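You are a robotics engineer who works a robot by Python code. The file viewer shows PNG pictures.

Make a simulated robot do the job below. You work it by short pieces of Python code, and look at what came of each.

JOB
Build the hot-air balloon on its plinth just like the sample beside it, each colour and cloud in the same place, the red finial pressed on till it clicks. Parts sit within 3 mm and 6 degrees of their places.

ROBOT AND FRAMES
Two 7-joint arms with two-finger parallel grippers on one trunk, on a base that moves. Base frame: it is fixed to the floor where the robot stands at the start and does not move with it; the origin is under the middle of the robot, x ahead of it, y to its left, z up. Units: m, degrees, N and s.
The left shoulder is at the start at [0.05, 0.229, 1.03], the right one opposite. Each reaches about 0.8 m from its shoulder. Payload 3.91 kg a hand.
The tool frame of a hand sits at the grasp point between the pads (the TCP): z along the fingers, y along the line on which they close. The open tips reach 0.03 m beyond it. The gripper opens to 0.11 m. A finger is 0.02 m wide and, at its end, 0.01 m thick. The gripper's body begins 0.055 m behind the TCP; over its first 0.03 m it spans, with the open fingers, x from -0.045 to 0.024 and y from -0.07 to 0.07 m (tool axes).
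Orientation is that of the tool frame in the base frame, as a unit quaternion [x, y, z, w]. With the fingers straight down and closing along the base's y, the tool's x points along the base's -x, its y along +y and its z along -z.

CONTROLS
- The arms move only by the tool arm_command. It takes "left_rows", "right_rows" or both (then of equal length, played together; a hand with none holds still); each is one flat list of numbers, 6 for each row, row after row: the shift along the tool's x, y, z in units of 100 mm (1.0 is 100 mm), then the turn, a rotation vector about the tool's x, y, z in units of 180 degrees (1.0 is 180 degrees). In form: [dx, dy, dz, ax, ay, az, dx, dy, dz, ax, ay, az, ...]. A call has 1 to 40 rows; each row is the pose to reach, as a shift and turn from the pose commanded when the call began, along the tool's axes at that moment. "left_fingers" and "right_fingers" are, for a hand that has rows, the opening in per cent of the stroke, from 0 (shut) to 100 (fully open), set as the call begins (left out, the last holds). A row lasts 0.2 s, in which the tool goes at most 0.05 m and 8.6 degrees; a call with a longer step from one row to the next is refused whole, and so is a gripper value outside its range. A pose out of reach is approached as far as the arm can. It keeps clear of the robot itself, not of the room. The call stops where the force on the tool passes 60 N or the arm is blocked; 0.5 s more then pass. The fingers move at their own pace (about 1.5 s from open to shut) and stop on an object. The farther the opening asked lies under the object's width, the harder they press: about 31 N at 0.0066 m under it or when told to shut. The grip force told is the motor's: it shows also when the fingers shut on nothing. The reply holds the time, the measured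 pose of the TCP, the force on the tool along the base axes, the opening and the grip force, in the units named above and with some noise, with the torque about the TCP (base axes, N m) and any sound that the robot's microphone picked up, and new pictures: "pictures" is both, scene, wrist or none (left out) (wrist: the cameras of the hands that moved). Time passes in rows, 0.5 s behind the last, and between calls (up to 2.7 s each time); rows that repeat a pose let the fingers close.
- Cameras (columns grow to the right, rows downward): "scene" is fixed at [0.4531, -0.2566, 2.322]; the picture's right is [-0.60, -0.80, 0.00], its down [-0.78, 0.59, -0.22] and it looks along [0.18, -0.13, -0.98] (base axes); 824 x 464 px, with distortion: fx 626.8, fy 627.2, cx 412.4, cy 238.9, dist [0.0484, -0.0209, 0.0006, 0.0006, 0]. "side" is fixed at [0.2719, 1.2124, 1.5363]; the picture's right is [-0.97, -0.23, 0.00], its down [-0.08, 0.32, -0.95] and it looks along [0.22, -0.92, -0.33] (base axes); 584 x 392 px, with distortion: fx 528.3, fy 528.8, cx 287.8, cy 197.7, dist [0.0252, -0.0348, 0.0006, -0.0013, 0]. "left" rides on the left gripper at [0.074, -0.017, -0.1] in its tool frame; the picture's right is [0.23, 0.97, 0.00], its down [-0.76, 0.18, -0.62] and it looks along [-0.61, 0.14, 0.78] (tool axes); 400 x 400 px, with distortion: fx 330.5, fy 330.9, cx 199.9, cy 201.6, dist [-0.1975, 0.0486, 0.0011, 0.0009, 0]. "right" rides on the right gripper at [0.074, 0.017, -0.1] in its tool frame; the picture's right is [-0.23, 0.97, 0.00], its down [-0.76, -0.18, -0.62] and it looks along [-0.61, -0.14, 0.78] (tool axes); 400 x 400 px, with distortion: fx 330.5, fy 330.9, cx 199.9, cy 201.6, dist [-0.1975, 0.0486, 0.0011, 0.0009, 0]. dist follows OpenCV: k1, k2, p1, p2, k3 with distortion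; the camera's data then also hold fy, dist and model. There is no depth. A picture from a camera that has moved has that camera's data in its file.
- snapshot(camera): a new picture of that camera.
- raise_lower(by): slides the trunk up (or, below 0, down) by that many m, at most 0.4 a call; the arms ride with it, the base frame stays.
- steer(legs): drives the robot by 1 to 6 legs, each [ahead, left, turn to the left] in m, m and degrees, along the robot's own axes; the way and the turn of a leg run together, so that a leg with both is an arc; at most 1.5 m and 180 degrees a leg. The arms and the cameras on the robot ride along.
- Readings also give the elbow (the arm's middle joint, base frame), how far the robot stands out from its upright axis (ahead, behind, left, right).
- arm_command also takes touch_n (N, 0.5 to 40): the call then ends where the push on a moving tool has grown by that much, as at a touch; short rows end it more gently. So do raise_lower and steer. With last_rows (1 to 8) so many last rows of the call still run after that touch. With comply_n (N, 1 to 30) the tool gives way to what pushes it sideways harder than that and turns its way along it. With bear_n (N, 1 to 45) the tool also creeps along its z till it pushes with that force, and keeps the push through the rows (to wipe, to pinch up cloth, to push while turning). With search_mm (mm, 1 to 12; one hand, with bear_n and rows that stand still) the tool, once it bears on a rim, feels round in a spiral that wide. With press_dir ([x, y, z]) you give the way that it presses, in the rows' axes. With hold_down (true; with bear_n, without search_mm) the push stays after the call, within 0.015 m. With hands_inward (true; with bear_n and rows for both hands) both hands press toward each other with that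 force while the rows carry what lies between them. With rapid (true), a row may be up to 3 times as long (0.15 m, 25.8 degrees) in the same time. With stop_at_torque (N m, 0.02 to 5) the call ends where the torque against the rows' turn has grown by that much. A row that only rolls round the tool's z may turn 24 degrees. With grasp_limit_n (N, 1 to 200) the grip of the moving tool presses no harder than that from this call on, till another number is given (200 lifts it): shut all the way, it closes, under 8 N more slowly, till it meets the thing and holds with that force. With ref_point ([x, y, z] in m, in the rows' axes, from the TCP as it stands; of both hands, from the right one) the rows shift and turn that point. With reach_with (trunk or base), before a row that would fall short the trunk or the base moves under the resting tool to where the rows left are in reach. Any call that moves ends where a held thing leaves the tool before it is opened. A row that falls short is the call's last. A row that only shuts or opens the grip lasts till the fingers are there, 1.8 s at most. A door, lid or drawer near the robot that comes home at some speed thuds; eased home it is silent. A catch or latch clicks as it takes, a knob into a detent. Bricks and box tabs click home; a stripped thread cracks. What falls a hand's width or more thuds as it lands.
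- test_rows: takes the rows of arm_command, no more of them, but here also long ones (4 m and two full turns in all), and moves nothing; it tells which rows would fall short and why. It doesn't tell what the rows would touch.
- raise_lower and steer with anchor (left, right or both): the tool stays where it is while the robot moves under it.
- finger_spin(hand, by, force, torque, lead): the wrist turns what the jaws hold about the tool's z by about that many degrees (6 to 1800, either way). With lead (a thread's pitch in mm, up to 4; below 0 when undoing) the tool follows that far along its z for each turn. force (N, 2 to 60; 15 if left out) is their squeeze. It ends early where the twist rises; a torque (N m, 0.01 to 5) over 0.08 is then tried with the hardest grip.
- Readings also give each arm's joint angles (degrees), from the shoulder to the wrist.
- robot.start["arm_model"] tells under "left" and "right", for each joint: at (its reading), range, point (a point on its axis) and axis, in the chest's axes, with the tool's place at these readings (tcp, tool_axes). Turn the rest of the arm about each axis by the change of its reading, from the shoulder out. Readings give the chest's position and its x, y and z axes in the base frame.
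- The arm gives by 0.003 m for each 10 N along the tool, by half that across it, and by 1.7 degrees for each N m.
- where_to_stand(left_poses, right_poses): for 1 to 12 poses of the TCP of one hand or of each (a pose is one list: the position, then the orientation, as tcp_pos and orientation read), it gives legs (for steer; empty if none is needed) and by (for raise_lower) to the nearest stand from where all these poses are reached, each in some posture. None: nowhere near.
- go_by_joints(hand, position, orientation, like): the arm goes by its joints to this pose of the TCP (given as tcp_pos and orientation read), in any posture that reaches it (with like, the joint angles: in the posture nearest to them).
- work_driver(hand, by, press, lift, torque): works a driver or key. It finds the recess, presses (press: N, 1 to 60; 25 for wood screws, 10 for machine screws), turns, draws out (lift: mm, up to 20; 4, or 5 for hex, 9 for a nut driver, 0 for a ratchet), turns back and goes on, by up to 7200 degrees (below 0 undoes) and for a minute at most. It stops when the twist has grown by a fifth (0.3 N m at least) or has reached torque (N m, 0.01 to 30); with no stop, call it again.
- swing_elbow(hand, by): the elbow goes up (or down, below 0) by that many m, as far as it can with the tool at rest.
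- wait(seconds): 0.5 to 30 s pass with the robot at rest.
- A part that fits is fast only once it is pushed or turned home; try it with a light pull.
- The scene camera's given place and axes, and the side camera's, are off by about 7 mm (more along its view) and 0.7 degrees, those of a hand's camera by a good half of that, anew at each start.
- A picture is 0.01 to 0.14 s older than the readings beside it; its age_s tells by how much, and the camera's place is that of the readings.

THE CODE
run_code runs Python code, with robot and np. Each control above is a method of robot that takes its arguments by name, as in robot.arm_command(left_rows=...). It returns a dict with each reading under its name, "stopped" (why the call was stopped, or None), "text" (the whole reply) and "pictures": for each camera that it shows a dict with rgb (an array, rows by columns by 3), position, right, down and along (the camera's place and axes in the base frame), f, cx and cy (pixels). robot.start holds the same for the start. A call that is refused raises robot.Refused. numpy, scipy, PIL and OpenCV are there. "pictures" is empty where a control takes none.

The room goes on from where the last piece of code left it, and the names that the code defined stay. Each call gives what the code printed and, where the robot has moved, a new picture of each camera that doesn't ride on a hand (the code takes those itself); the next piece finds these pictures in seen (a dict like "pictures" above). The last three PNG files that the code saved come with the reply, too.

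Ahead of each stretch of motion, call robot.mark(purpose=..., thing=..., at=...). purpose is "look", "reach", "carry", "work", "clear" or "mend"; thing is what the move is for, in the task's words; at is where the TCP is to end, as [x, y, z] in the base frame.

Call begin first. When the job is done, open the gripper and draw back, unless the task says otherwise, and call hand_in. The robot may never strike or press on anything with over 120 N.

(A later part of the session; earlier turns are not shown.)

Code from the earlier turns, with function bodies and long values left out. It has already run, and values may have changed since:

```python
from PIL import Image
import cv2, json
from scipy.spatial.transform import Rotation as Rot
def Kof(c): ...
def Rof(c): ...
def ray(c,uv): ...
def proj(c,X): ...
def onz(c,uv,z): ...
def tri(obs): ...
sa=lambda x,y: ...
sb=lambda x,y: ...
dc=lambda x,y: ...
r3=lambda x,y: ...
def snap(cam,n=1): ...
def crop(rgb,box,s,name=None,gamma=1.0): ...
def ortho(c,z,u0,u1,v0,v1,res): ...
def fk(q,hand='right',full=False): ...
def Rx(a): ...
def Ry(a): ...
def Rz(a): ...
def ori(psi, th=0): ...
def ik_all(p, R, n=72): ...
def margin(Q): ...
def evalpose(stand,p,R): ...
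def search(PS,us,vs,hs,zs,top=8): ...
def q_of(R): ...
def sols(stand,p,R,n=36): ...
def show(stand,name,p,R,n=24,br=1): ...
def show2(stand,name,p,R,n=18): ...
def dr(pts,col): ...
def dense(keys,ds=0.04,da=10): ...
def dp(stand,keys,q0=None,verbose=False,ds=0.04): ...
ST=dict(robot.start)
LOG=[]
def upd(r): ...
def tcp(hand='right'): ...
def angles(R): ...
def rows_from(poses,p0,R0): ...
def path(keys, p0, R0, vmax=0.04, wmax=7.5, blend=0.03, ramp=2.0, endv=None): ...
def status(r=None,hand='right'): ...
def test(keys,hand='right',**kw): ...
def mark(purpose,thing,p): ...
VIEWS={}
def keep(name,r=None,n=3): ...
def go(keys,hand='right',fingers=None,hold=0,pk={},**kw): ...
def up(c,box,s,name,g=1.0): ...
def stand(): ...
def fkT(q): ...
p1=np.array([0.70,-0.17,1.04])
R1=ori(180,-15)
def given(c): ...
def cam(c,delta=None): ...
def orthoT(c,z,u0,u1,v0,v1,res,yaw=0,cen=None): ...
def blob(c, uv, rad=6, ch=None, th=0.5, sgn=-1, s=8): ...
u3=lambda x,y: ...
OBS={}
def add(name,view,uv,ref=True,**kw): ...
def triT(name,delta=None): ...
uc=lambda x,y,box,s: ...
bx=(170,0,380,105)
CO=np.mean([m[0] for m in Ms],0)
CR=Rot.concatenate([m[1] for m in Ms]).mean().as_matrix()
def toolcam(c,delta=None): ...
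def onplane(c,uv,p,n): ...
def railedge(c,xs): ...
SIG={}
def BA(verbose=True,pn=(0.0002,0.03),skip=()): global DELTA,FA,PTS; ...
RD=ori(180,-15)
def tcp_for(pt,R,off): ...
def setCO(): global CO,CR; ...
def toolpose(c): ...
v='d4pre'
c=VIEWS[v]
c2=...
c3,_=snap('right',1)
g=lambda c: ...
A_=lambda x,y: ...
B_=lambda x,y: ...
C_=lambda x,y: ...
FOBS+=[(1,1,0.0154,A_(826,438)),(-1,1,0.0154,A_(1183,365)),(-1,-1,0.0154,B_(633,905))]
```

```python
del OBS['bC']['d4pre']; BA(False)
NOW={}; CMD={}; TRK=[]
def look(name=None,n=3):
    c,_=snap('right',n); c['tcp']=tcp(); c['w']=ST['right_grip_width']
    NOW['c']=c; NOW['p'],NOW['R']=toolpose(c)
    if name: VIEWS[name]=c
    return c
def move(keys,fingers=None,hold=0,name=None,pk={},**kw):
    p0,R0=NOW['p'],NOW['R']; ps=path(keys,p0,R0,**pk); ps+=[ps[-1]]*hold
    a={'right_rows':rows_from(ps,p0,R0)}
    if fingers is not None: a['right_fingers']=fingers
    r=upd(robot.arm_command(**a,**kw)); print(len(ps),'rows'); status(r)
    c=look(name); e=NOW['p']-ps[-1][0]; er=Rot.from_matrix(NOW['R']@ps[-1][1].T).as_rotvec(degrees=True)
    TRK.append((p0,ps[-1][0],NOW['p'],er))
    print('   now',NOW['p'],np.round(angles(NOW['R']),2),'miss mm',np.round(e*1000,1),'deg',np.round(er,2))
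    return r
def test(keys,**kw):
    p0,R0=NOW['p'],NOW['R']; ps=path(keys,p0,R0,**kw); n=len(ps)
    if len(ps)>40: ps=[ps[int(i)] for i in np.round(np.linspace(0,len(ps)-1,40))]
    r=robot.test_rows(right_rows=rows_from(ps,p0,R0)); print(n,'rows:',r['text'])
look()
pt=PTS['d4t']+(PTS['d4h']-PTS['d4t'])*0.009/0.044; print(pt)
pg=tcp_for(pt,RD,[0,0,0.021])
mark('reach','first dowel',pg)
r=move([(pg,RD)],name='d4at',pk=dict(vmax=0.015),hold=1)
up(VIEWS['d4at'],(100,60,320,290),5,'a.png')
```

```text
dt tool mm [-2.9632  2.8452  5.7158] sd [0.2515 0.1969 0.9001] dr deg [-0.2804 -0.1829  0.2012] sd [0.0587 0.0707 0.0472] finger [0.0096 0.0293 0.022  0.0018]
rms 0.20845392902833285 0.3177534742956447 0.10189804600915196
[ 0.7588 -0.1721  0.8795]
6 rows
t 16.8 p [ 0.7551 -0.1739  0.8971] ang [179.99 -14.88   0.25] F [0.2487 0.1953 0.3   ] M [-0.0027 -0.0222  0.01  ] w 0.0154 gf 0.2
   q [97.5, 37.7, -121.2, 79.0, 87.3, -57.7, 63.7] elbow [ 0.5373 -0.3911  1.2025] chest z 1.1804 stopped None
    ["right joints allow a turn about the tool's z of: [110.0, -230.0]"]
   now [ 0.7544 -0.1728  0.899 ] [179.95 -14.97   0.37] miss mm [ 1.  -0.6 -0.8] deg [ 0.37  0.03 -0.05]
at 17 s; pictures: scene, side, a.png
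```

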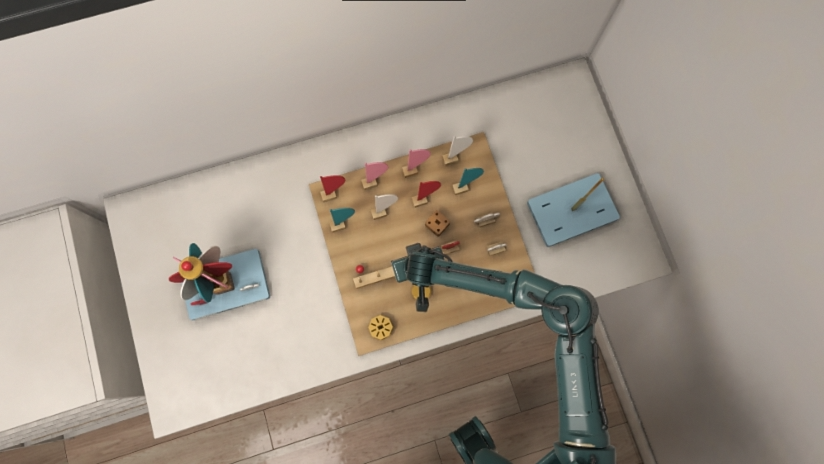

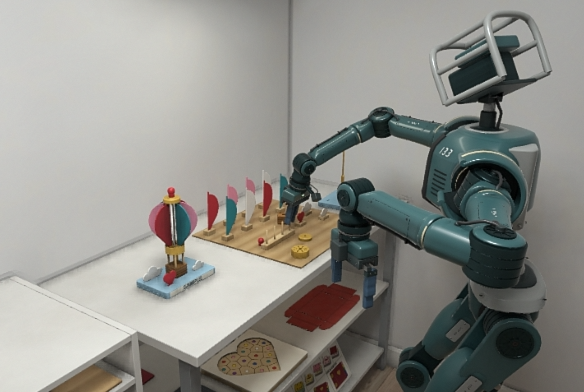

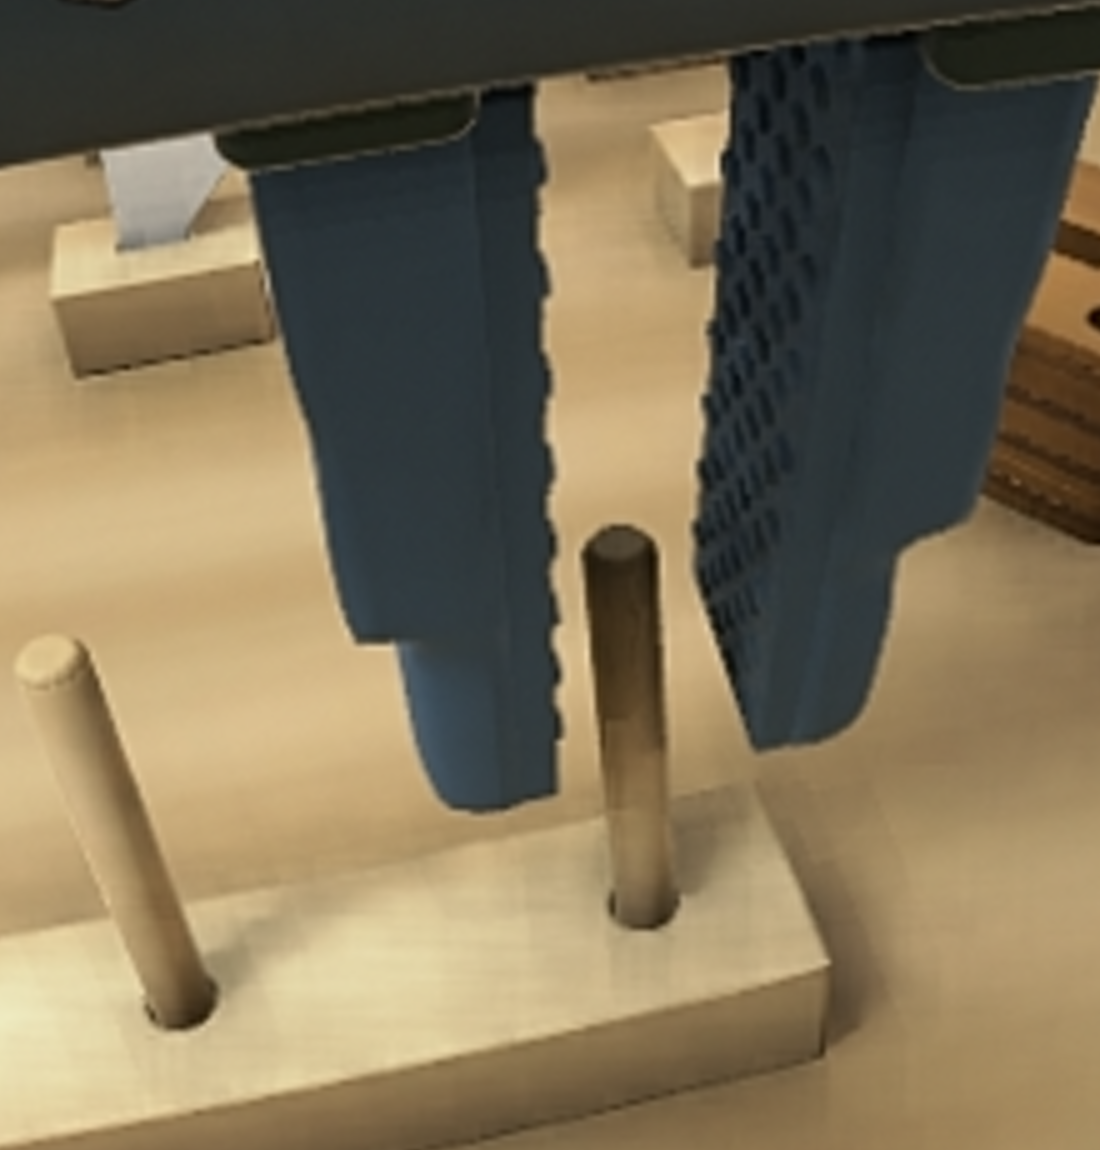

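```python
v='d4at'; A_=lambda x,y:uc(x,y,(100,60,320,290),5)
for n_,a in [('d4t',(621,544)),('d3t',(51,659)),('d4h',(644,905)),('d3h',(181,1001))]:
    print(n_,proj(cam(v),PTS[n_])-A_(*a)); add(n_,v,A_(*a),False)
print(onplane(toolcam(v),A_(621,544),[0,0,0],np.array([0,1,0])), NOW['R'].T@(PTS['d4t']-NOW['p']), NOW['R'].T@(PTS['d4h']-NOW['p']))
BA()
print(NOW['R'].T@(PTS['d4t']-NOW['p']), NOW['R'].T@(PTS['d4h']-NOW['p']))
up(VIEWS['d4at'],(0,0,400,400),3,'a.png')
```

```text
d4t [-0.0726  0.2482]
d3t [0.2182 1.2227]
d4h [-0.2025  1.6495]
d3h [-0.3285  1.3923]
[-0.0037  0.      0.0145] [-0.0017  0.0005  0.0114] [0.0103 0.0006 0.0536]
dt tool mm [-3.0192  2.8156  5.6021] sd [0.2438 0.1706 0.9135] dr deg [-0.2476 -0.1771  0.1965] sd [0.0536 0.0587 0.0471] finger [0.0096 0.0293 0.0218 0.0018]
rms 0.21177344301947573 0.32101019649592993 0.10444787168369545
bB [ 0.8579 -0.2587  0.8565] 0.18 3
bL [ 0.8423 -0.2349  0.8574] 0.08 3
bR [ 0.8336 -0.2734  0.8572] 0.16 4
bF [ 0.8188 -0.2498  0.8572] 0.13 4
bC [ 0.8375 -0.2541  0.8577] 0.07 3
cap [ 0.6956 -0.1679  0.8361] 0.26 3
d4t [ 0.7584 -0.1721  0.889 ] 0.3 5
d3t [ 0.7583 -0.1272  0.8889] 0.68 5
d2t [ 0.7569 -0.0832  0.8905] 0.46 4
ringC [ 0.6418 -0.0498  0.846 ] 0.56 3
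slotH [ 0.7376 -0.5268  0.8422] 0.03 2
d1t [ 0.7611 -0.0354  0.8841] 0.08 2
d4h [ 0.7587 -0.1718  0.8432] 0.59 5
d2h [ 0.7571 -0.0829  0.8457] 0.75 4
d3h [ 0.7577 -0.1271  0.8448] 0.34 5
d1h [ 0.7575 -0.038   0.8447] 0.75 2
[[-0.25, -0.14], [-0.12, -0.05], [-0.22, 0.05], [-0.17, 0.69], [0.41, -0.23], [0.39, 0.27], [0.1, -0.58]]
d4at [ 0.12 -0.04  0.07] [-0.01  -0.001 -0.   ]
d4pre [-0.04 -0.36 -0.05] [ 0.001 -0.019 -0.001]
in1 [-0.2   0.65 -0.11] [0.049 0.036 0.019]
raised [-0.04  0.21  0.05] [-0.005  0.056 -0.001]
standA [ 0.   -0.18 -0.06] [ 0.006 -0.046 -0.023]
start [ 0.15 -0.05  0.1 ] [-0.035 -0.013  0.006]
[-0.0014  0.0006  0.0107] [0.0102 0.0006 0.055 ]
at 17 s; pictures: a.png
```

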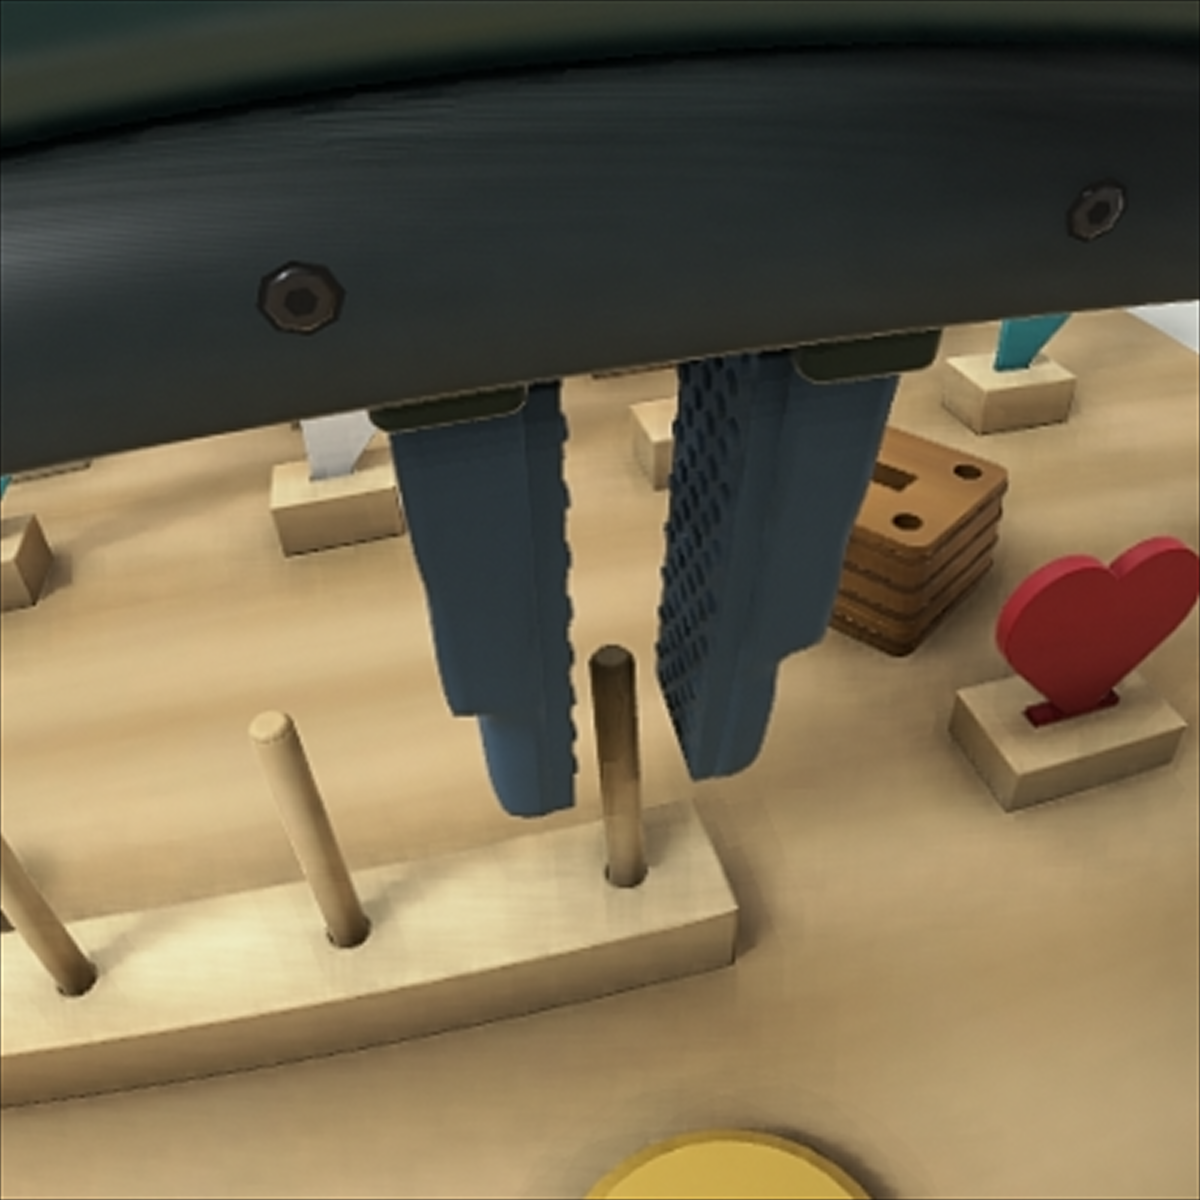

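```python
add('bR',v,u3(967,471),rad=9,th=0.6); add('bF',v,u3(907,522),rad=9,th=0.6); BA(False)
p=NOW['p']+NOW['R']@[0,0.0006,0]
mark('reach','first dowel',p)
r=move([(p,NOW['R'])],fingers=0,hold=2,name='d4grip')
up(VIEWS['d4grip'],(100,60,320,290),5,'a.png')
```

```text
dt tool mm [-3.0153  2.8192  5.6174] sd [0.2432 0.1707 0.9096] dr deg [-0.25   -0.1781  0.1975] sd [0.0527 0.0587 0.047 ] finger [0.0096 0.0293 0.0219 0.0018]
rms 0.20879868675672553 0.3203083994670874 0.10478463040702951
3 rows
t 17.7 p [ 0.7551 -0.1738  0.8971] ang [180.01 -14.86   0.37] F [ 0.9554 -0.2952 -0.5   ] M [-0.0101  0.0282 -0.01  ] w 0.0041 gf 31.0
   q [97.5, 37.7, -121.2, 79.0, 87.3, -57.7, 63.7] elbow [ 0.5373 -0.3911  1.2025] chest z 1.1804 stopped None
    ["right joints allow a turn about the tool's z of: [110.0, -230.0]"]
   now [ 0.7545 -0.1727  0.899 ] [179.95 -14.97   0.39] miss mm [ 0.1 -0.5 -0. ] deg [0.01 0.   0.01]
at 18 s; pictures: scene, side, a.png
```

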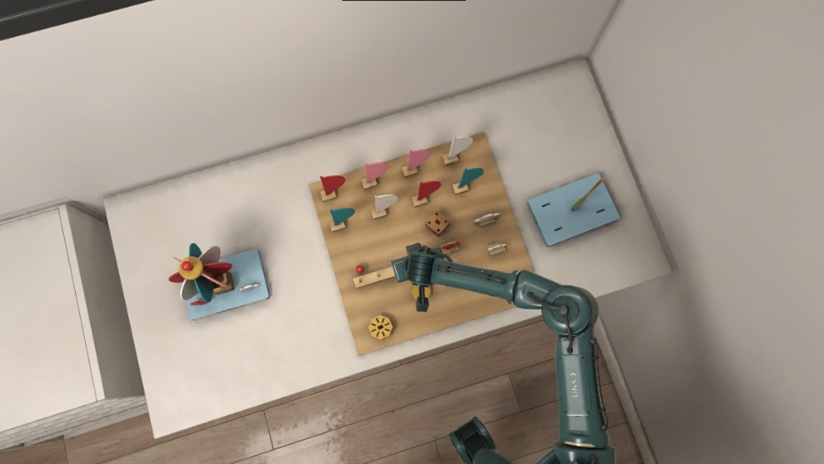

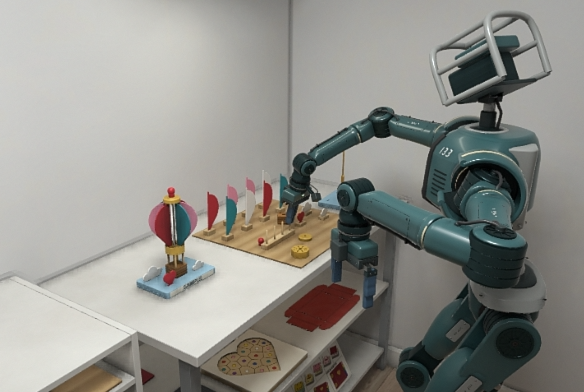

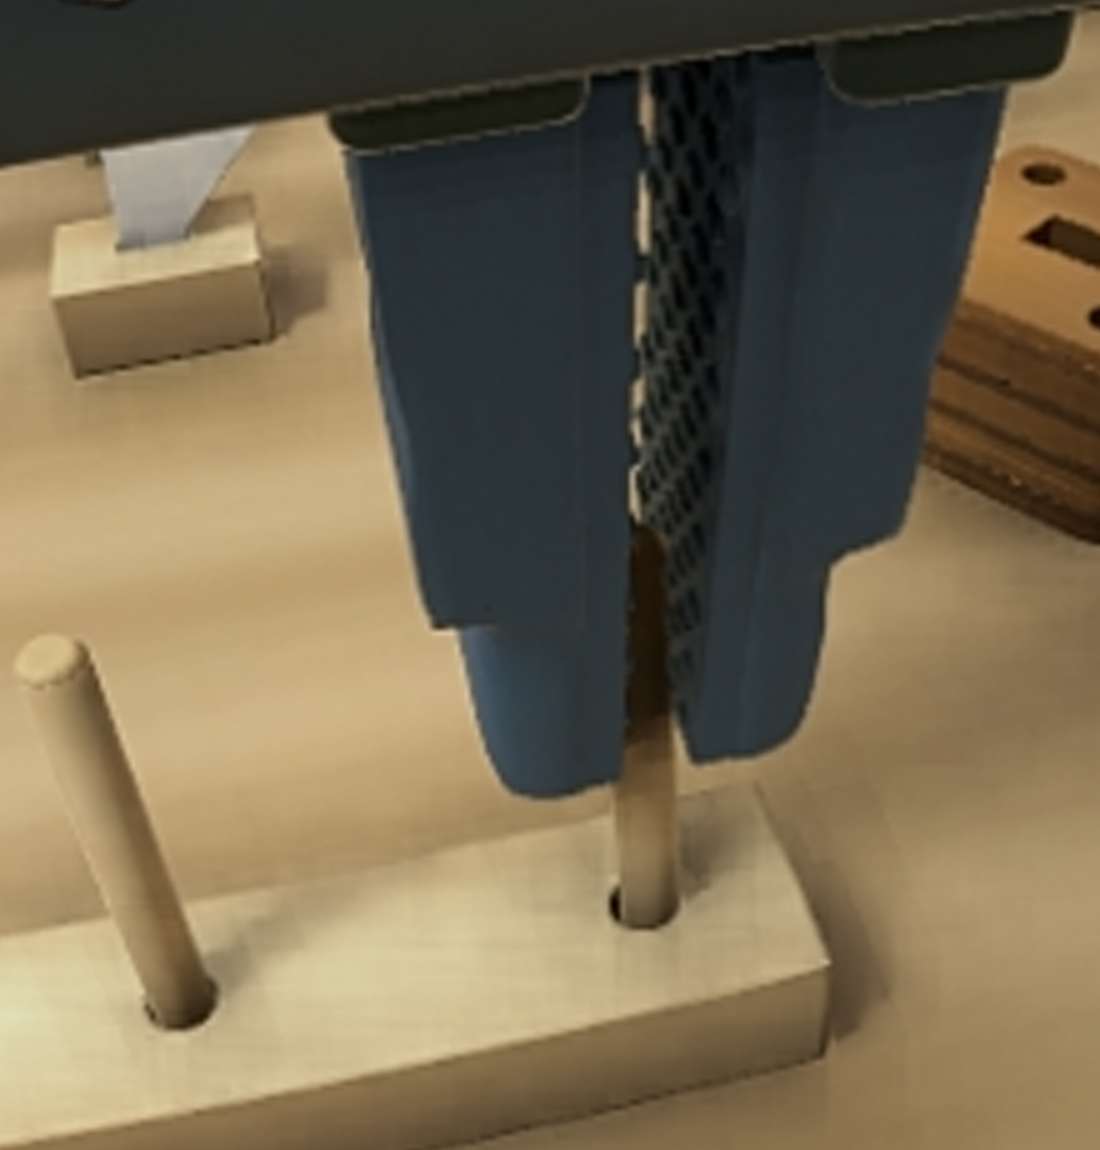

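```python
# keep the commanded pose, chained from the first posed move, to learn the joints' dead band
def chain():
    p,R=p1.copy(),R1.copy(); return p,R
CM=[p1.copy(),R1.copy()]
def apply_rel(pa,Ra,pb,Rb):
    CM[0]=CM[0]+CM[1]@Ra.T@(pb-pa); CM[1]=CM[1]@Ra.T@Rb
HD=[]
def hd(name_or_c,q):
    p,R=toolpose(name_or_c); HD.append(dict(q=np.array(q),p=p,R=R,cp=CM[0].copy(),cR=CM[1].copy(),st=stand()))
    print('   act-cmd mm',np.round((p-CM[0])*1000,1),'deg',np.round(Rot.from_matrix(R@CM[1].T).as_rotvec(degrees=True),2))
qs=[l['right_joint angles'] for l in LOG[-4:]]
hd('in1',qs[0])
apply_rel(*VIEWS['in1']['tcp'],np.array([0.7543,-0.1736,0.9336]),RD); hd('d4pre',qs[1])
apply_rel(*toolpose('d4pre'),TRK[0][1],RD); hd('d4at',qs[2])
apply_rel(*toolpose('d4at'),TRK[1][1],toolpose('d4at')[1]); hd('d4grip',qs[3])
def move(keys,fingers=None,hold=0,name=None,pk={},base='act',**kw):
    p0,R0=(NOW['p'],NOW['R']) if base=='act' else CM
    ps=path(keys,p0,R0,**pk); ps+=[ps[-1]]*hold
    a={'right_rows':rows_from(ps,p0,R0)}
    if fingers is not None: a['right_fingers']=fingers
    r=upd(robot.arm_command(**a,**kw)); print(len(ps),'rows'); status(r)
    c=look(name); e=NOW['p']-ps[-1][0]; er=Rot.from_matrix(NOW['R']@ps[-1][1].T).as_rotvec(degrees=True)
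    print('   now',NOW['p'],np.round(angles(NOW['R']),2),'miss mm',np.round(e*1000,1),'deg',np.round(er,2))
    if r['stopped']: CM[0],CM[1]=NOW['p'].copy(),NOW['R'].copy()
    else: apply_rel(p0,R0,*ps[-1])
    hd(c,ST['right_joint angles']); HD[-1].update(path=ps,stopped=r['stopped'],p0=p0,R0=R0)
    return r
p=NOW['p']; tgt=np.array([PTS['bB'][0]-0.0041,PTS['bB'][1],0.937])
keys=[(p+[0,0,0.04],RD),(p+[0.02,-0.015,0.06],RD),(tgt+[0,0,0.022],RD),(tgt,RD)]
test(keys)
mark('carry','first dowel to the basket',tgt-[0,0,0.022])
r=move(keys,name='h1',pk=dict(vmax=0.022,blend=0.012))
up(VIEWS['h1'],(130,60,280,220),8,'a.png')
```

```text
act-cmd mm [ 0.2 -1.5 -0.2] deg [-0.26 -0.18  0.04]
   act-cmd mm [-1.7 -0.1  2.1] deg [-0.01 -0.14 -0.01]
   act-cmd mm [-0.6 -0.8  1.3] deg [ 0.36 -0.11 -0.06]
   act-cmd mm [-0.5 -1.3  1.3] deg [ 0.37 -0.11 -0.05]
7 rows: every row is in reach
11 rows
t 20.2 p [ 0.8542 -0.2572  0.9358] ang [179.92 -14.98  -0.31] F [0.3162 0.007  1.    ] M [-0.0538  0.002   0.    ] w 0.0041 gf 30.3
   q [94.7, 36.4, -116.0, 49.7, 99.7, -62.4, 32.8] elbow [ 0.5392 -0.3854  1.1883] chest z 1.1779 stopped None
    ["right joints allow a turn about the tool's z of: [140.0, -200.0]"]
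   now [ 0.8532 -0.2585  0.9367] [179.86 -15.04  -0.28] miss mm [-0.7  0.2 -0.3] deg [-0.28 -0.04 -0.14]
   act-cmd mm [-1.3 -1.4  0.7] deg [ 0.09 -0.15 -0.19]
at 20 s; pictures: scene, side, a.png
```

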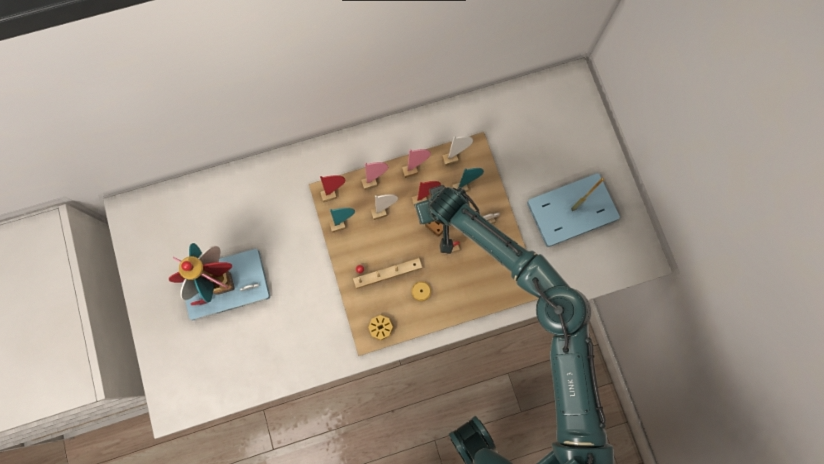

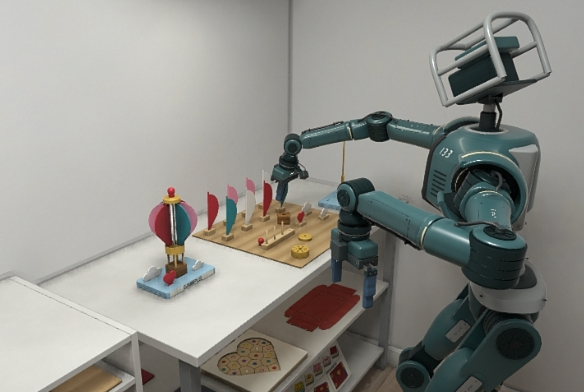

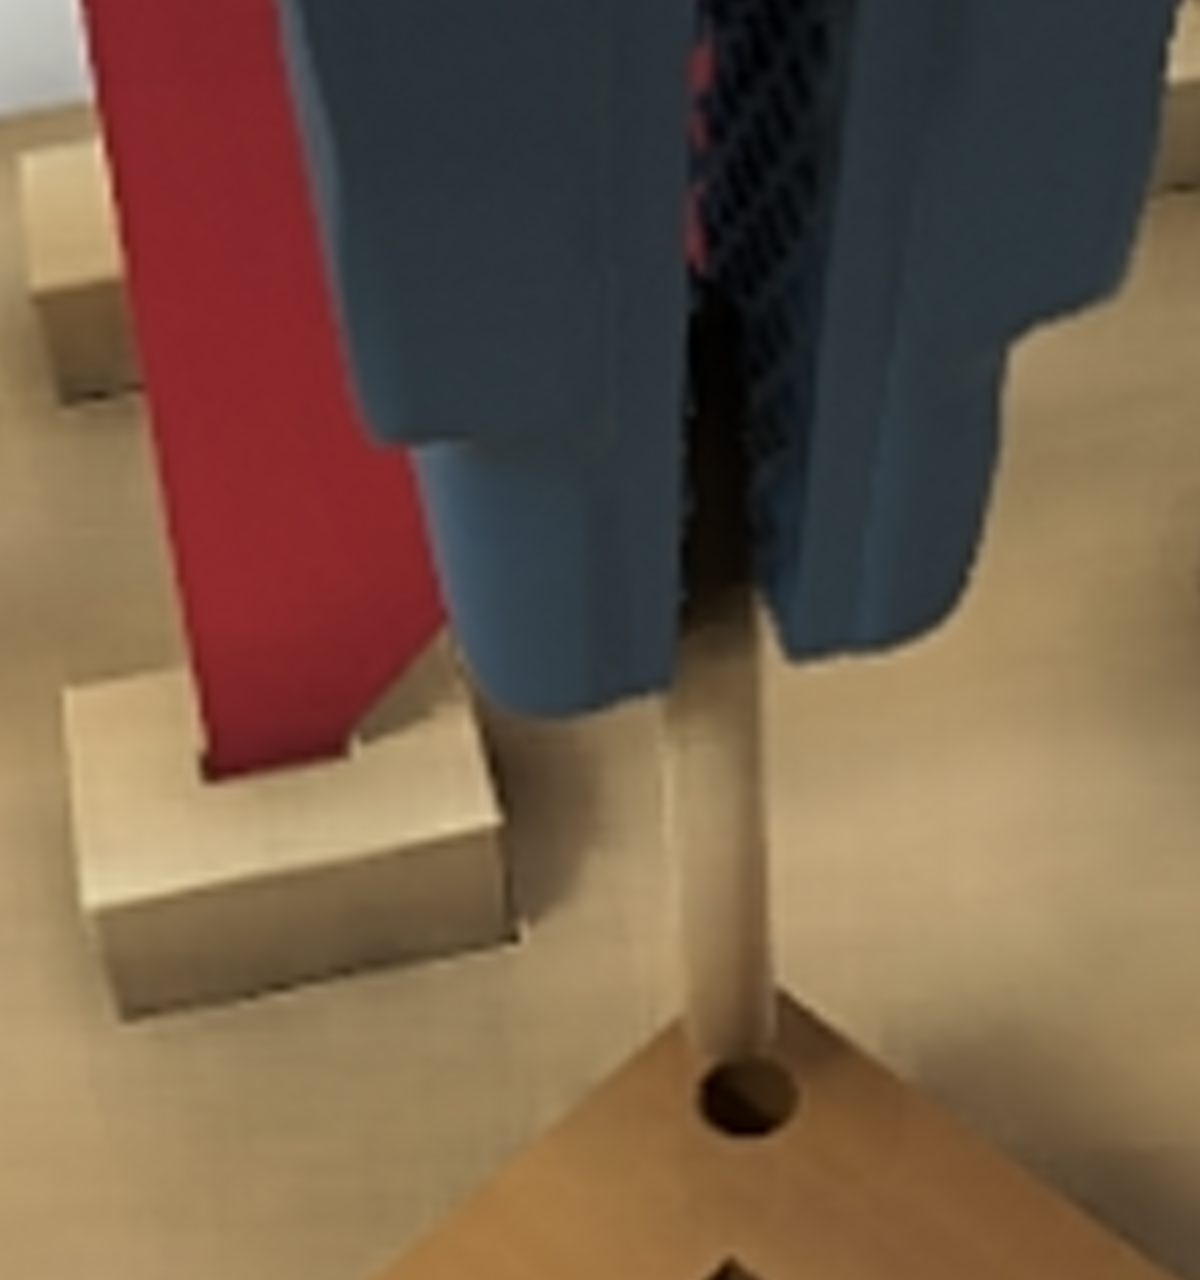

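```python
v='h1'; c=VIEWS[v]
def addp(name,view,rad=10,**kw):
    uv=proj(cam(view),PTS[name]); add(name,view,uv,rad=rad,**kw); print(name,view,np.round(OBS[name][view]-uv,2))
for n_ in ('bB','bL','bR','bF'): addp(n_,v,rad=12,th=0.6)
addp('bC',v,rad=22,th=0.6)
BA()
def overlay(c,box,s,curves,name,g=1.0,flip=True,img=None):
    o=crop(c['rgb'] if img is None else img,box,s,None,g).copy()
    for pts,col,closed in curves:
        p=(proj(c,np.array(pts))+.5-box[:2])*s-.5
        cv2.polylines(o,[np.round(p*16).astype(np.int32)],closed,col,1,cv2.LINE_AA,4)
    if flip: o=o[::-1,::-1]
    if name: Image.fromarray(o).save(name)
    return o
def circ(cn,r,R=np.eye(3),n=40):
    a=np.linspace(0,2*np.pi,n,endpoint=False); return np.array(cn)+np.c_[r*np.cos(a),r*np.sin(a),0*a]@R.T
pg_,Rg_=toolpose('d4grip'); ph,Rh=toolpose('h1')
toH=lambda X:ph+Rh@Rg_.T@(np.array(X)-pg_)
cv_=[(circ(toH([0.7586,-0.1724,z]),0.0025),(0,0,255),True) for z in (0.828,0.834,0.86)]+[(circ(PTS['bB'],0.0032),(0,255,0),True)]
overlay(cam(v),(168,68,208,135),20,cv_,'a.png')
b=c['rgb'][...,2]/c['rgb'][...,0]; b=np.repeat(((b-0.3)/0.45*255)[...,None],3,2)
overlay(cam(v),(168,68,208,135),20,[],'b.png',img=b)
up(c,(0,0,400,400),3,'c.png')
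print(toH([0.7586,-0.1724,0.828]))
```

```text
bB h1 [-2.22  1.14]
bL h1 [-2.2   0.98]
bR h1 [-2.04  0.83]
bF h1 [-2.32  0.9 ]
bC h1 [-2.18  1.16]
dt tool mm [-3.0823  3.0549  5.8385] sd [0.2323 0.1607 0.8603] dr deg [-0.2618 -0.2718  0.227 ] sd [0.0487 0.0545 0.0457] finger [0.0096 0.0294 0.0221 0.0018]
rms 0.21095950498525126 0.2863900709799604 0.11434625257780211
bB [ 0.8588 -0.2596  0.8556] 0.22 4
bL [ 0.843  -0.2356  0.8566] 0.09 4
bR [ 0.8341 -0.2742  0.8566] 0.16 6
bF [ 0.8193 -0.2505  0.8566] 0.12 6
bC [ 0.8383 -0.2549  0.8569] 0.12 4
cap [ 0.696  -0.1684  0.8356] 0.25 3
d4t [ 0.759  -0.1725  0.8883] 0.29 5
d3t [ 0.7588 -0.1274  0.8883] 0.67 5
d2t [ 0.7572 -0.0835  0.8903] 0.48 4
ringC [ 0.6424 -0.0501  0.8453] 0.53 3
slotH [ 0.7376 -0.5275  0.8419] 0.02 2
d1t [ 0.7613 -0.0359  0.8841] 0.0 2
d4h [ 0.7594 -0.1722  0.8421] 0.65 5
d2h [ 0.7574 -0.0832  0.8454] 0.78 4
d3h [ 0.7585 -0.1273  0.8437] 0.46 5
d1h [ 0.7579 -0.0384  0.8444] 0.65 2
[[-0.22, -0.02], [-0.06, -0.0], [-0.24, -0.07], [-0.12, 0.57], [0.3, -0.21], [0.34, 0.31], [0.09, -0.59]]
d4at [ 0.08 -0.29  0.07] [-0.012 -0.017 -0.   ]
d4pre [ 0.02 -0.61 -0.06] [-0.002 -0.023 -0.001]
h1 [ 0.01  0.37 -0.04] [0.005 0.017 0.008]
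in1 [-0.18  0.52 -0.07] [0.036 0.031 0.016]
raised [-0.06  0.24  0.05] [-0.001  0.073  0.001]
standA [-0.03 -0.2  -0.04] [ 0.009 -0.049 -0.021]
start [ 0.14 -0.05  0.09] [-0.032 -0.013  0.006]
[ 0.8575 -0.259   0.8657]
at 20 s; pictures: a.png, b.png, c.png
```

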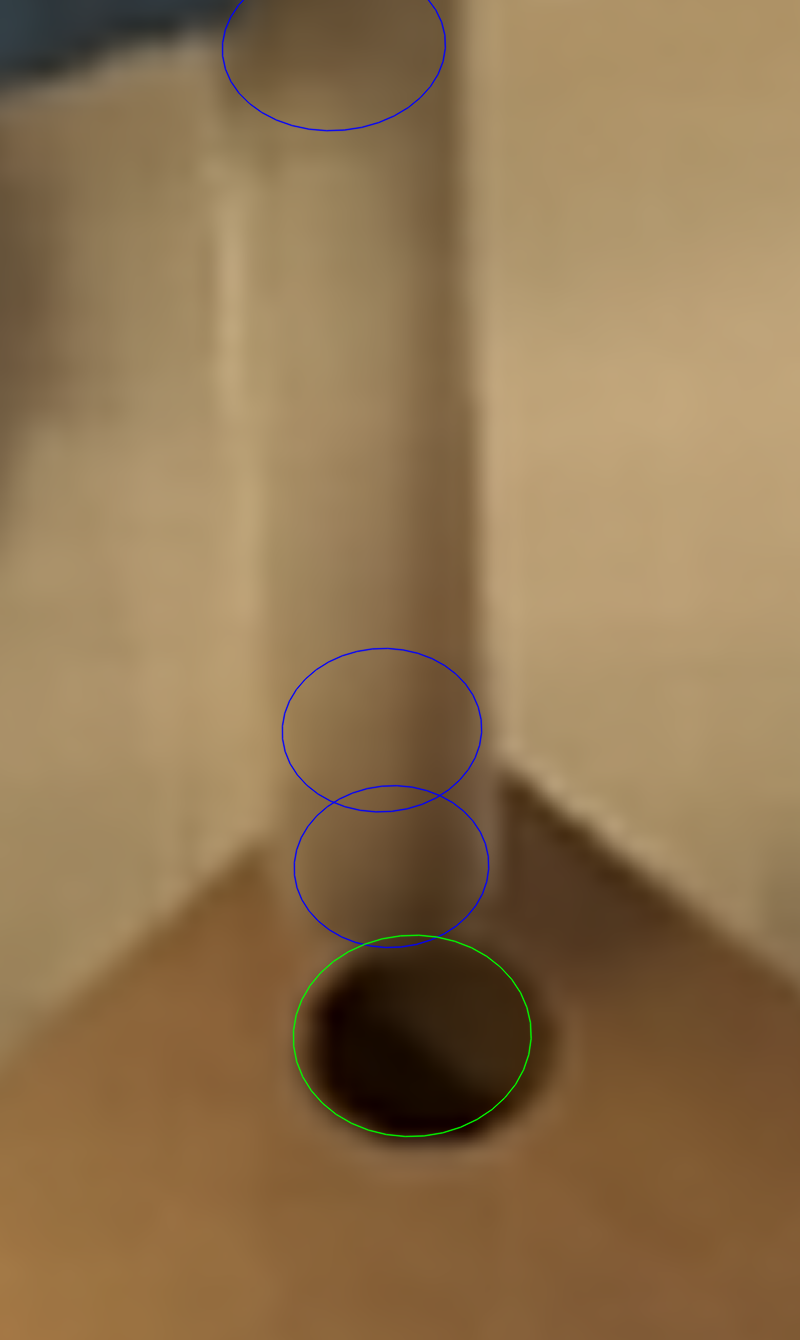

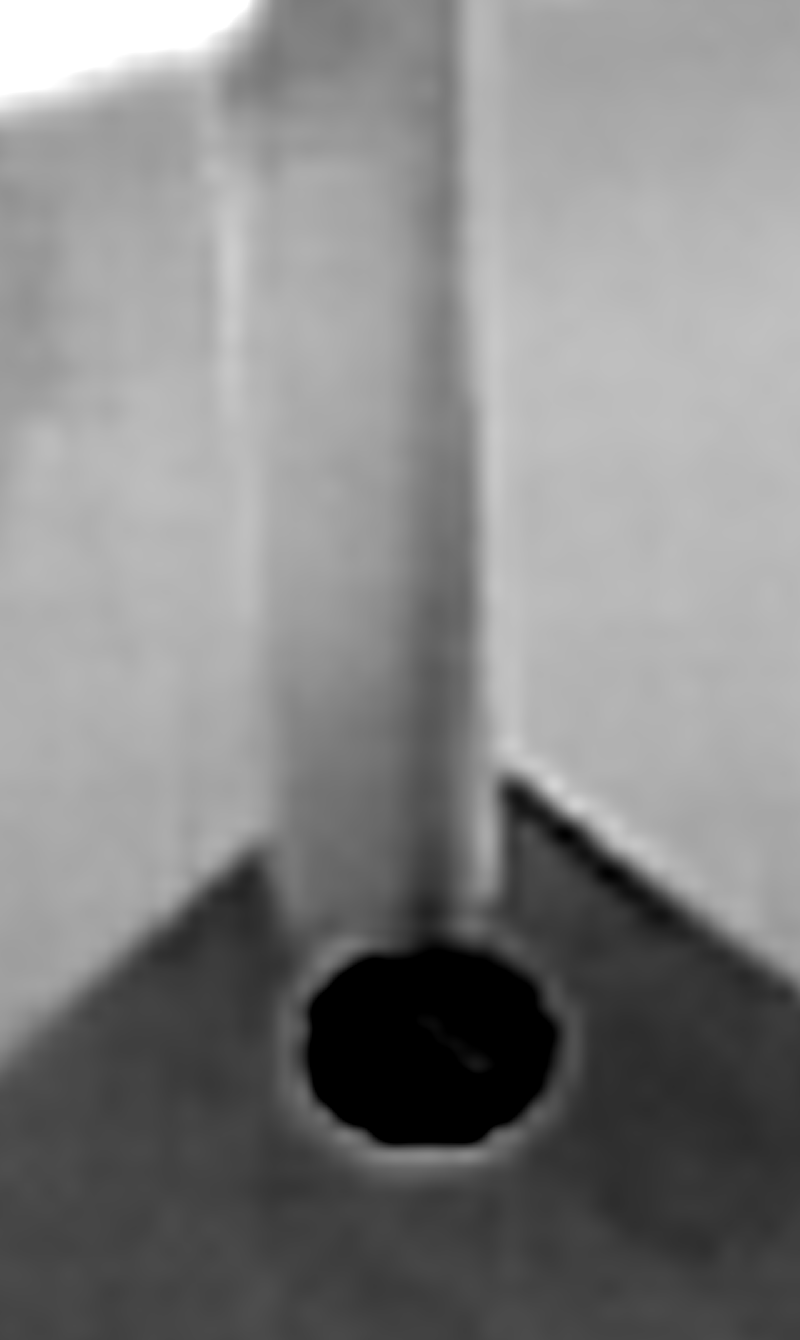

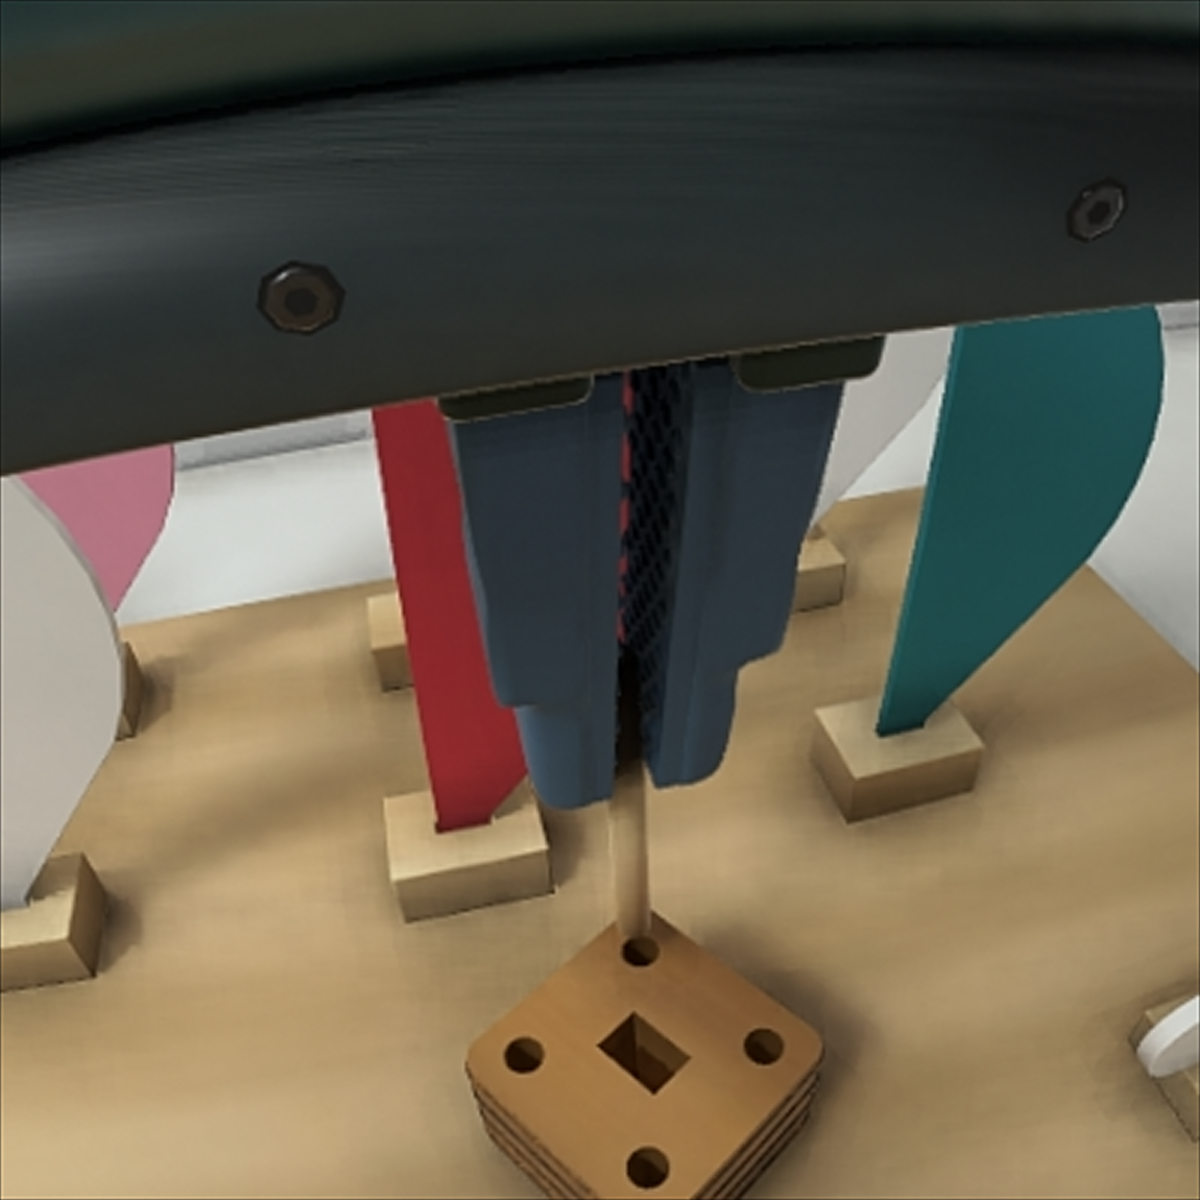

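```python
cv=cam('h1')
H={n_:onz(cv,OBS[n_]['h1'],0.8566) for n_ in ('bB','bL','bR','bF','bC')}; print(H)
print([np.linalg.norm(H[a]-H[b]) for a,b in (('bB','bL'),('bB','bR'),('bF','bL'),('bF','bR'))])
# dowel axis in the grip pose, from the d4at picture
top=onz(cam('d4at'),OBS['d4t']['d4at'],0.8883); print('top',top,'hole',onz(cam('d4at'),OBS['d4h']['d4at'],0.8435))
e=onplane(cv,uc(389,866,(168,68,208,135),20),toH([0.7590,-0.1724,0.828]),np.array([1.,0,0])); print('end',e,'offset',H['bB']-e)
def jac(q):
    st=stand(); T,Rt,pts,axs=fk(q,full=True); Rc=Rz(st[2])
    return np.vstack([Rc@np.cross(axs,T-pts).T,Rc@axs.T])*np.pi/180
J=jac(ST['right_joint angles']); print(np.round(J[:3]*1000,2)); print(np.round(np.linalg.pinv(J)@[0,0,-0.02,0,0,0],2))
```

```text
{'bB': array([ 0.8583, -0.26  ,  0.8566]), 'bL': array([ 0.843 , -0.2361,  0.8566]), 'bR': array([ 0.8341, -0.2746,  0.8566]), 'bF': array([ 0.8193, -0.2509,  0.8566]), 'bC': array([ 0.8385, -0.2554,  0.8566])}
[np.float64(0.028347028350142533), np.float64(0.028237176609819472), np.float64(0.02796765466693239), np.float64(0.027944196284321515)]
top [ 0.7589 -0.1721  0.8883] hole [ 0.7581 -0.1716  0.8435]
end [ 0.8579 -0.259   0.8652] offset [ 0.0004 -0.001  -0.0086]
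[[  3.98   0.8    1.17  -3.77  -1.53   2.7    0.  ]
 [  1.41 -10.35   4.74   5.25   2.47   1.79  -0.  ]
 [ 10.41  -0.22   4.    -2.03  -0.43   0.71   0.  ]]
[-2.24 -0.57 -0.11 -1.07 -0.06  2.   -0.12]
at 20 s; pictures: none, as the robot has not moved
```

```python
p,R=NOW['p'],NOW['R']; d=np.array([0.0,-0.0009,0])
mark('carry','first dowel into the basket',p+d-[0,0,0.022])
r=move([(p+d-[0,0,0.004],R),(p+d-[0,0,0.030],R)],name='i1',pk=dict(vmax=0.003,blend=0.001,ramp=0),touch_n=3)
up(VIEWS['i1'],(130,30,280,190),8,'a.png')
```

```text
11 rows
t 22.8 p [ 0.8555 -0.2565  0.9076] ang [179.92 -15.09  -0.29] F [-0.3696 -0.451   0.7   ] M [-0.006  -0.0128  0.02  ] w 0.0041 gf 30.6
   q [90.8, 35.2, -115.1, 47.0, 99.2, -59.9, 32.1] elbow [ 0.5441 -0.3794  1.1726] chest z 1.1779 stopped None
    ["right joints allow a turn about the tool's z of: [140.0, -200.0]"]
   now [ 0.8554 -0.258   0.9074] [179.92 -15.23  -0.4 ] miss mm [2.2 1.4 0.6] deg [-0.12 -0.18  0.06]
   act-cmd mm [0.9 0.  1.3] deg [-0.02 -0.33 -0.14]
at 23 s; pictures: scene, side, a.png
```

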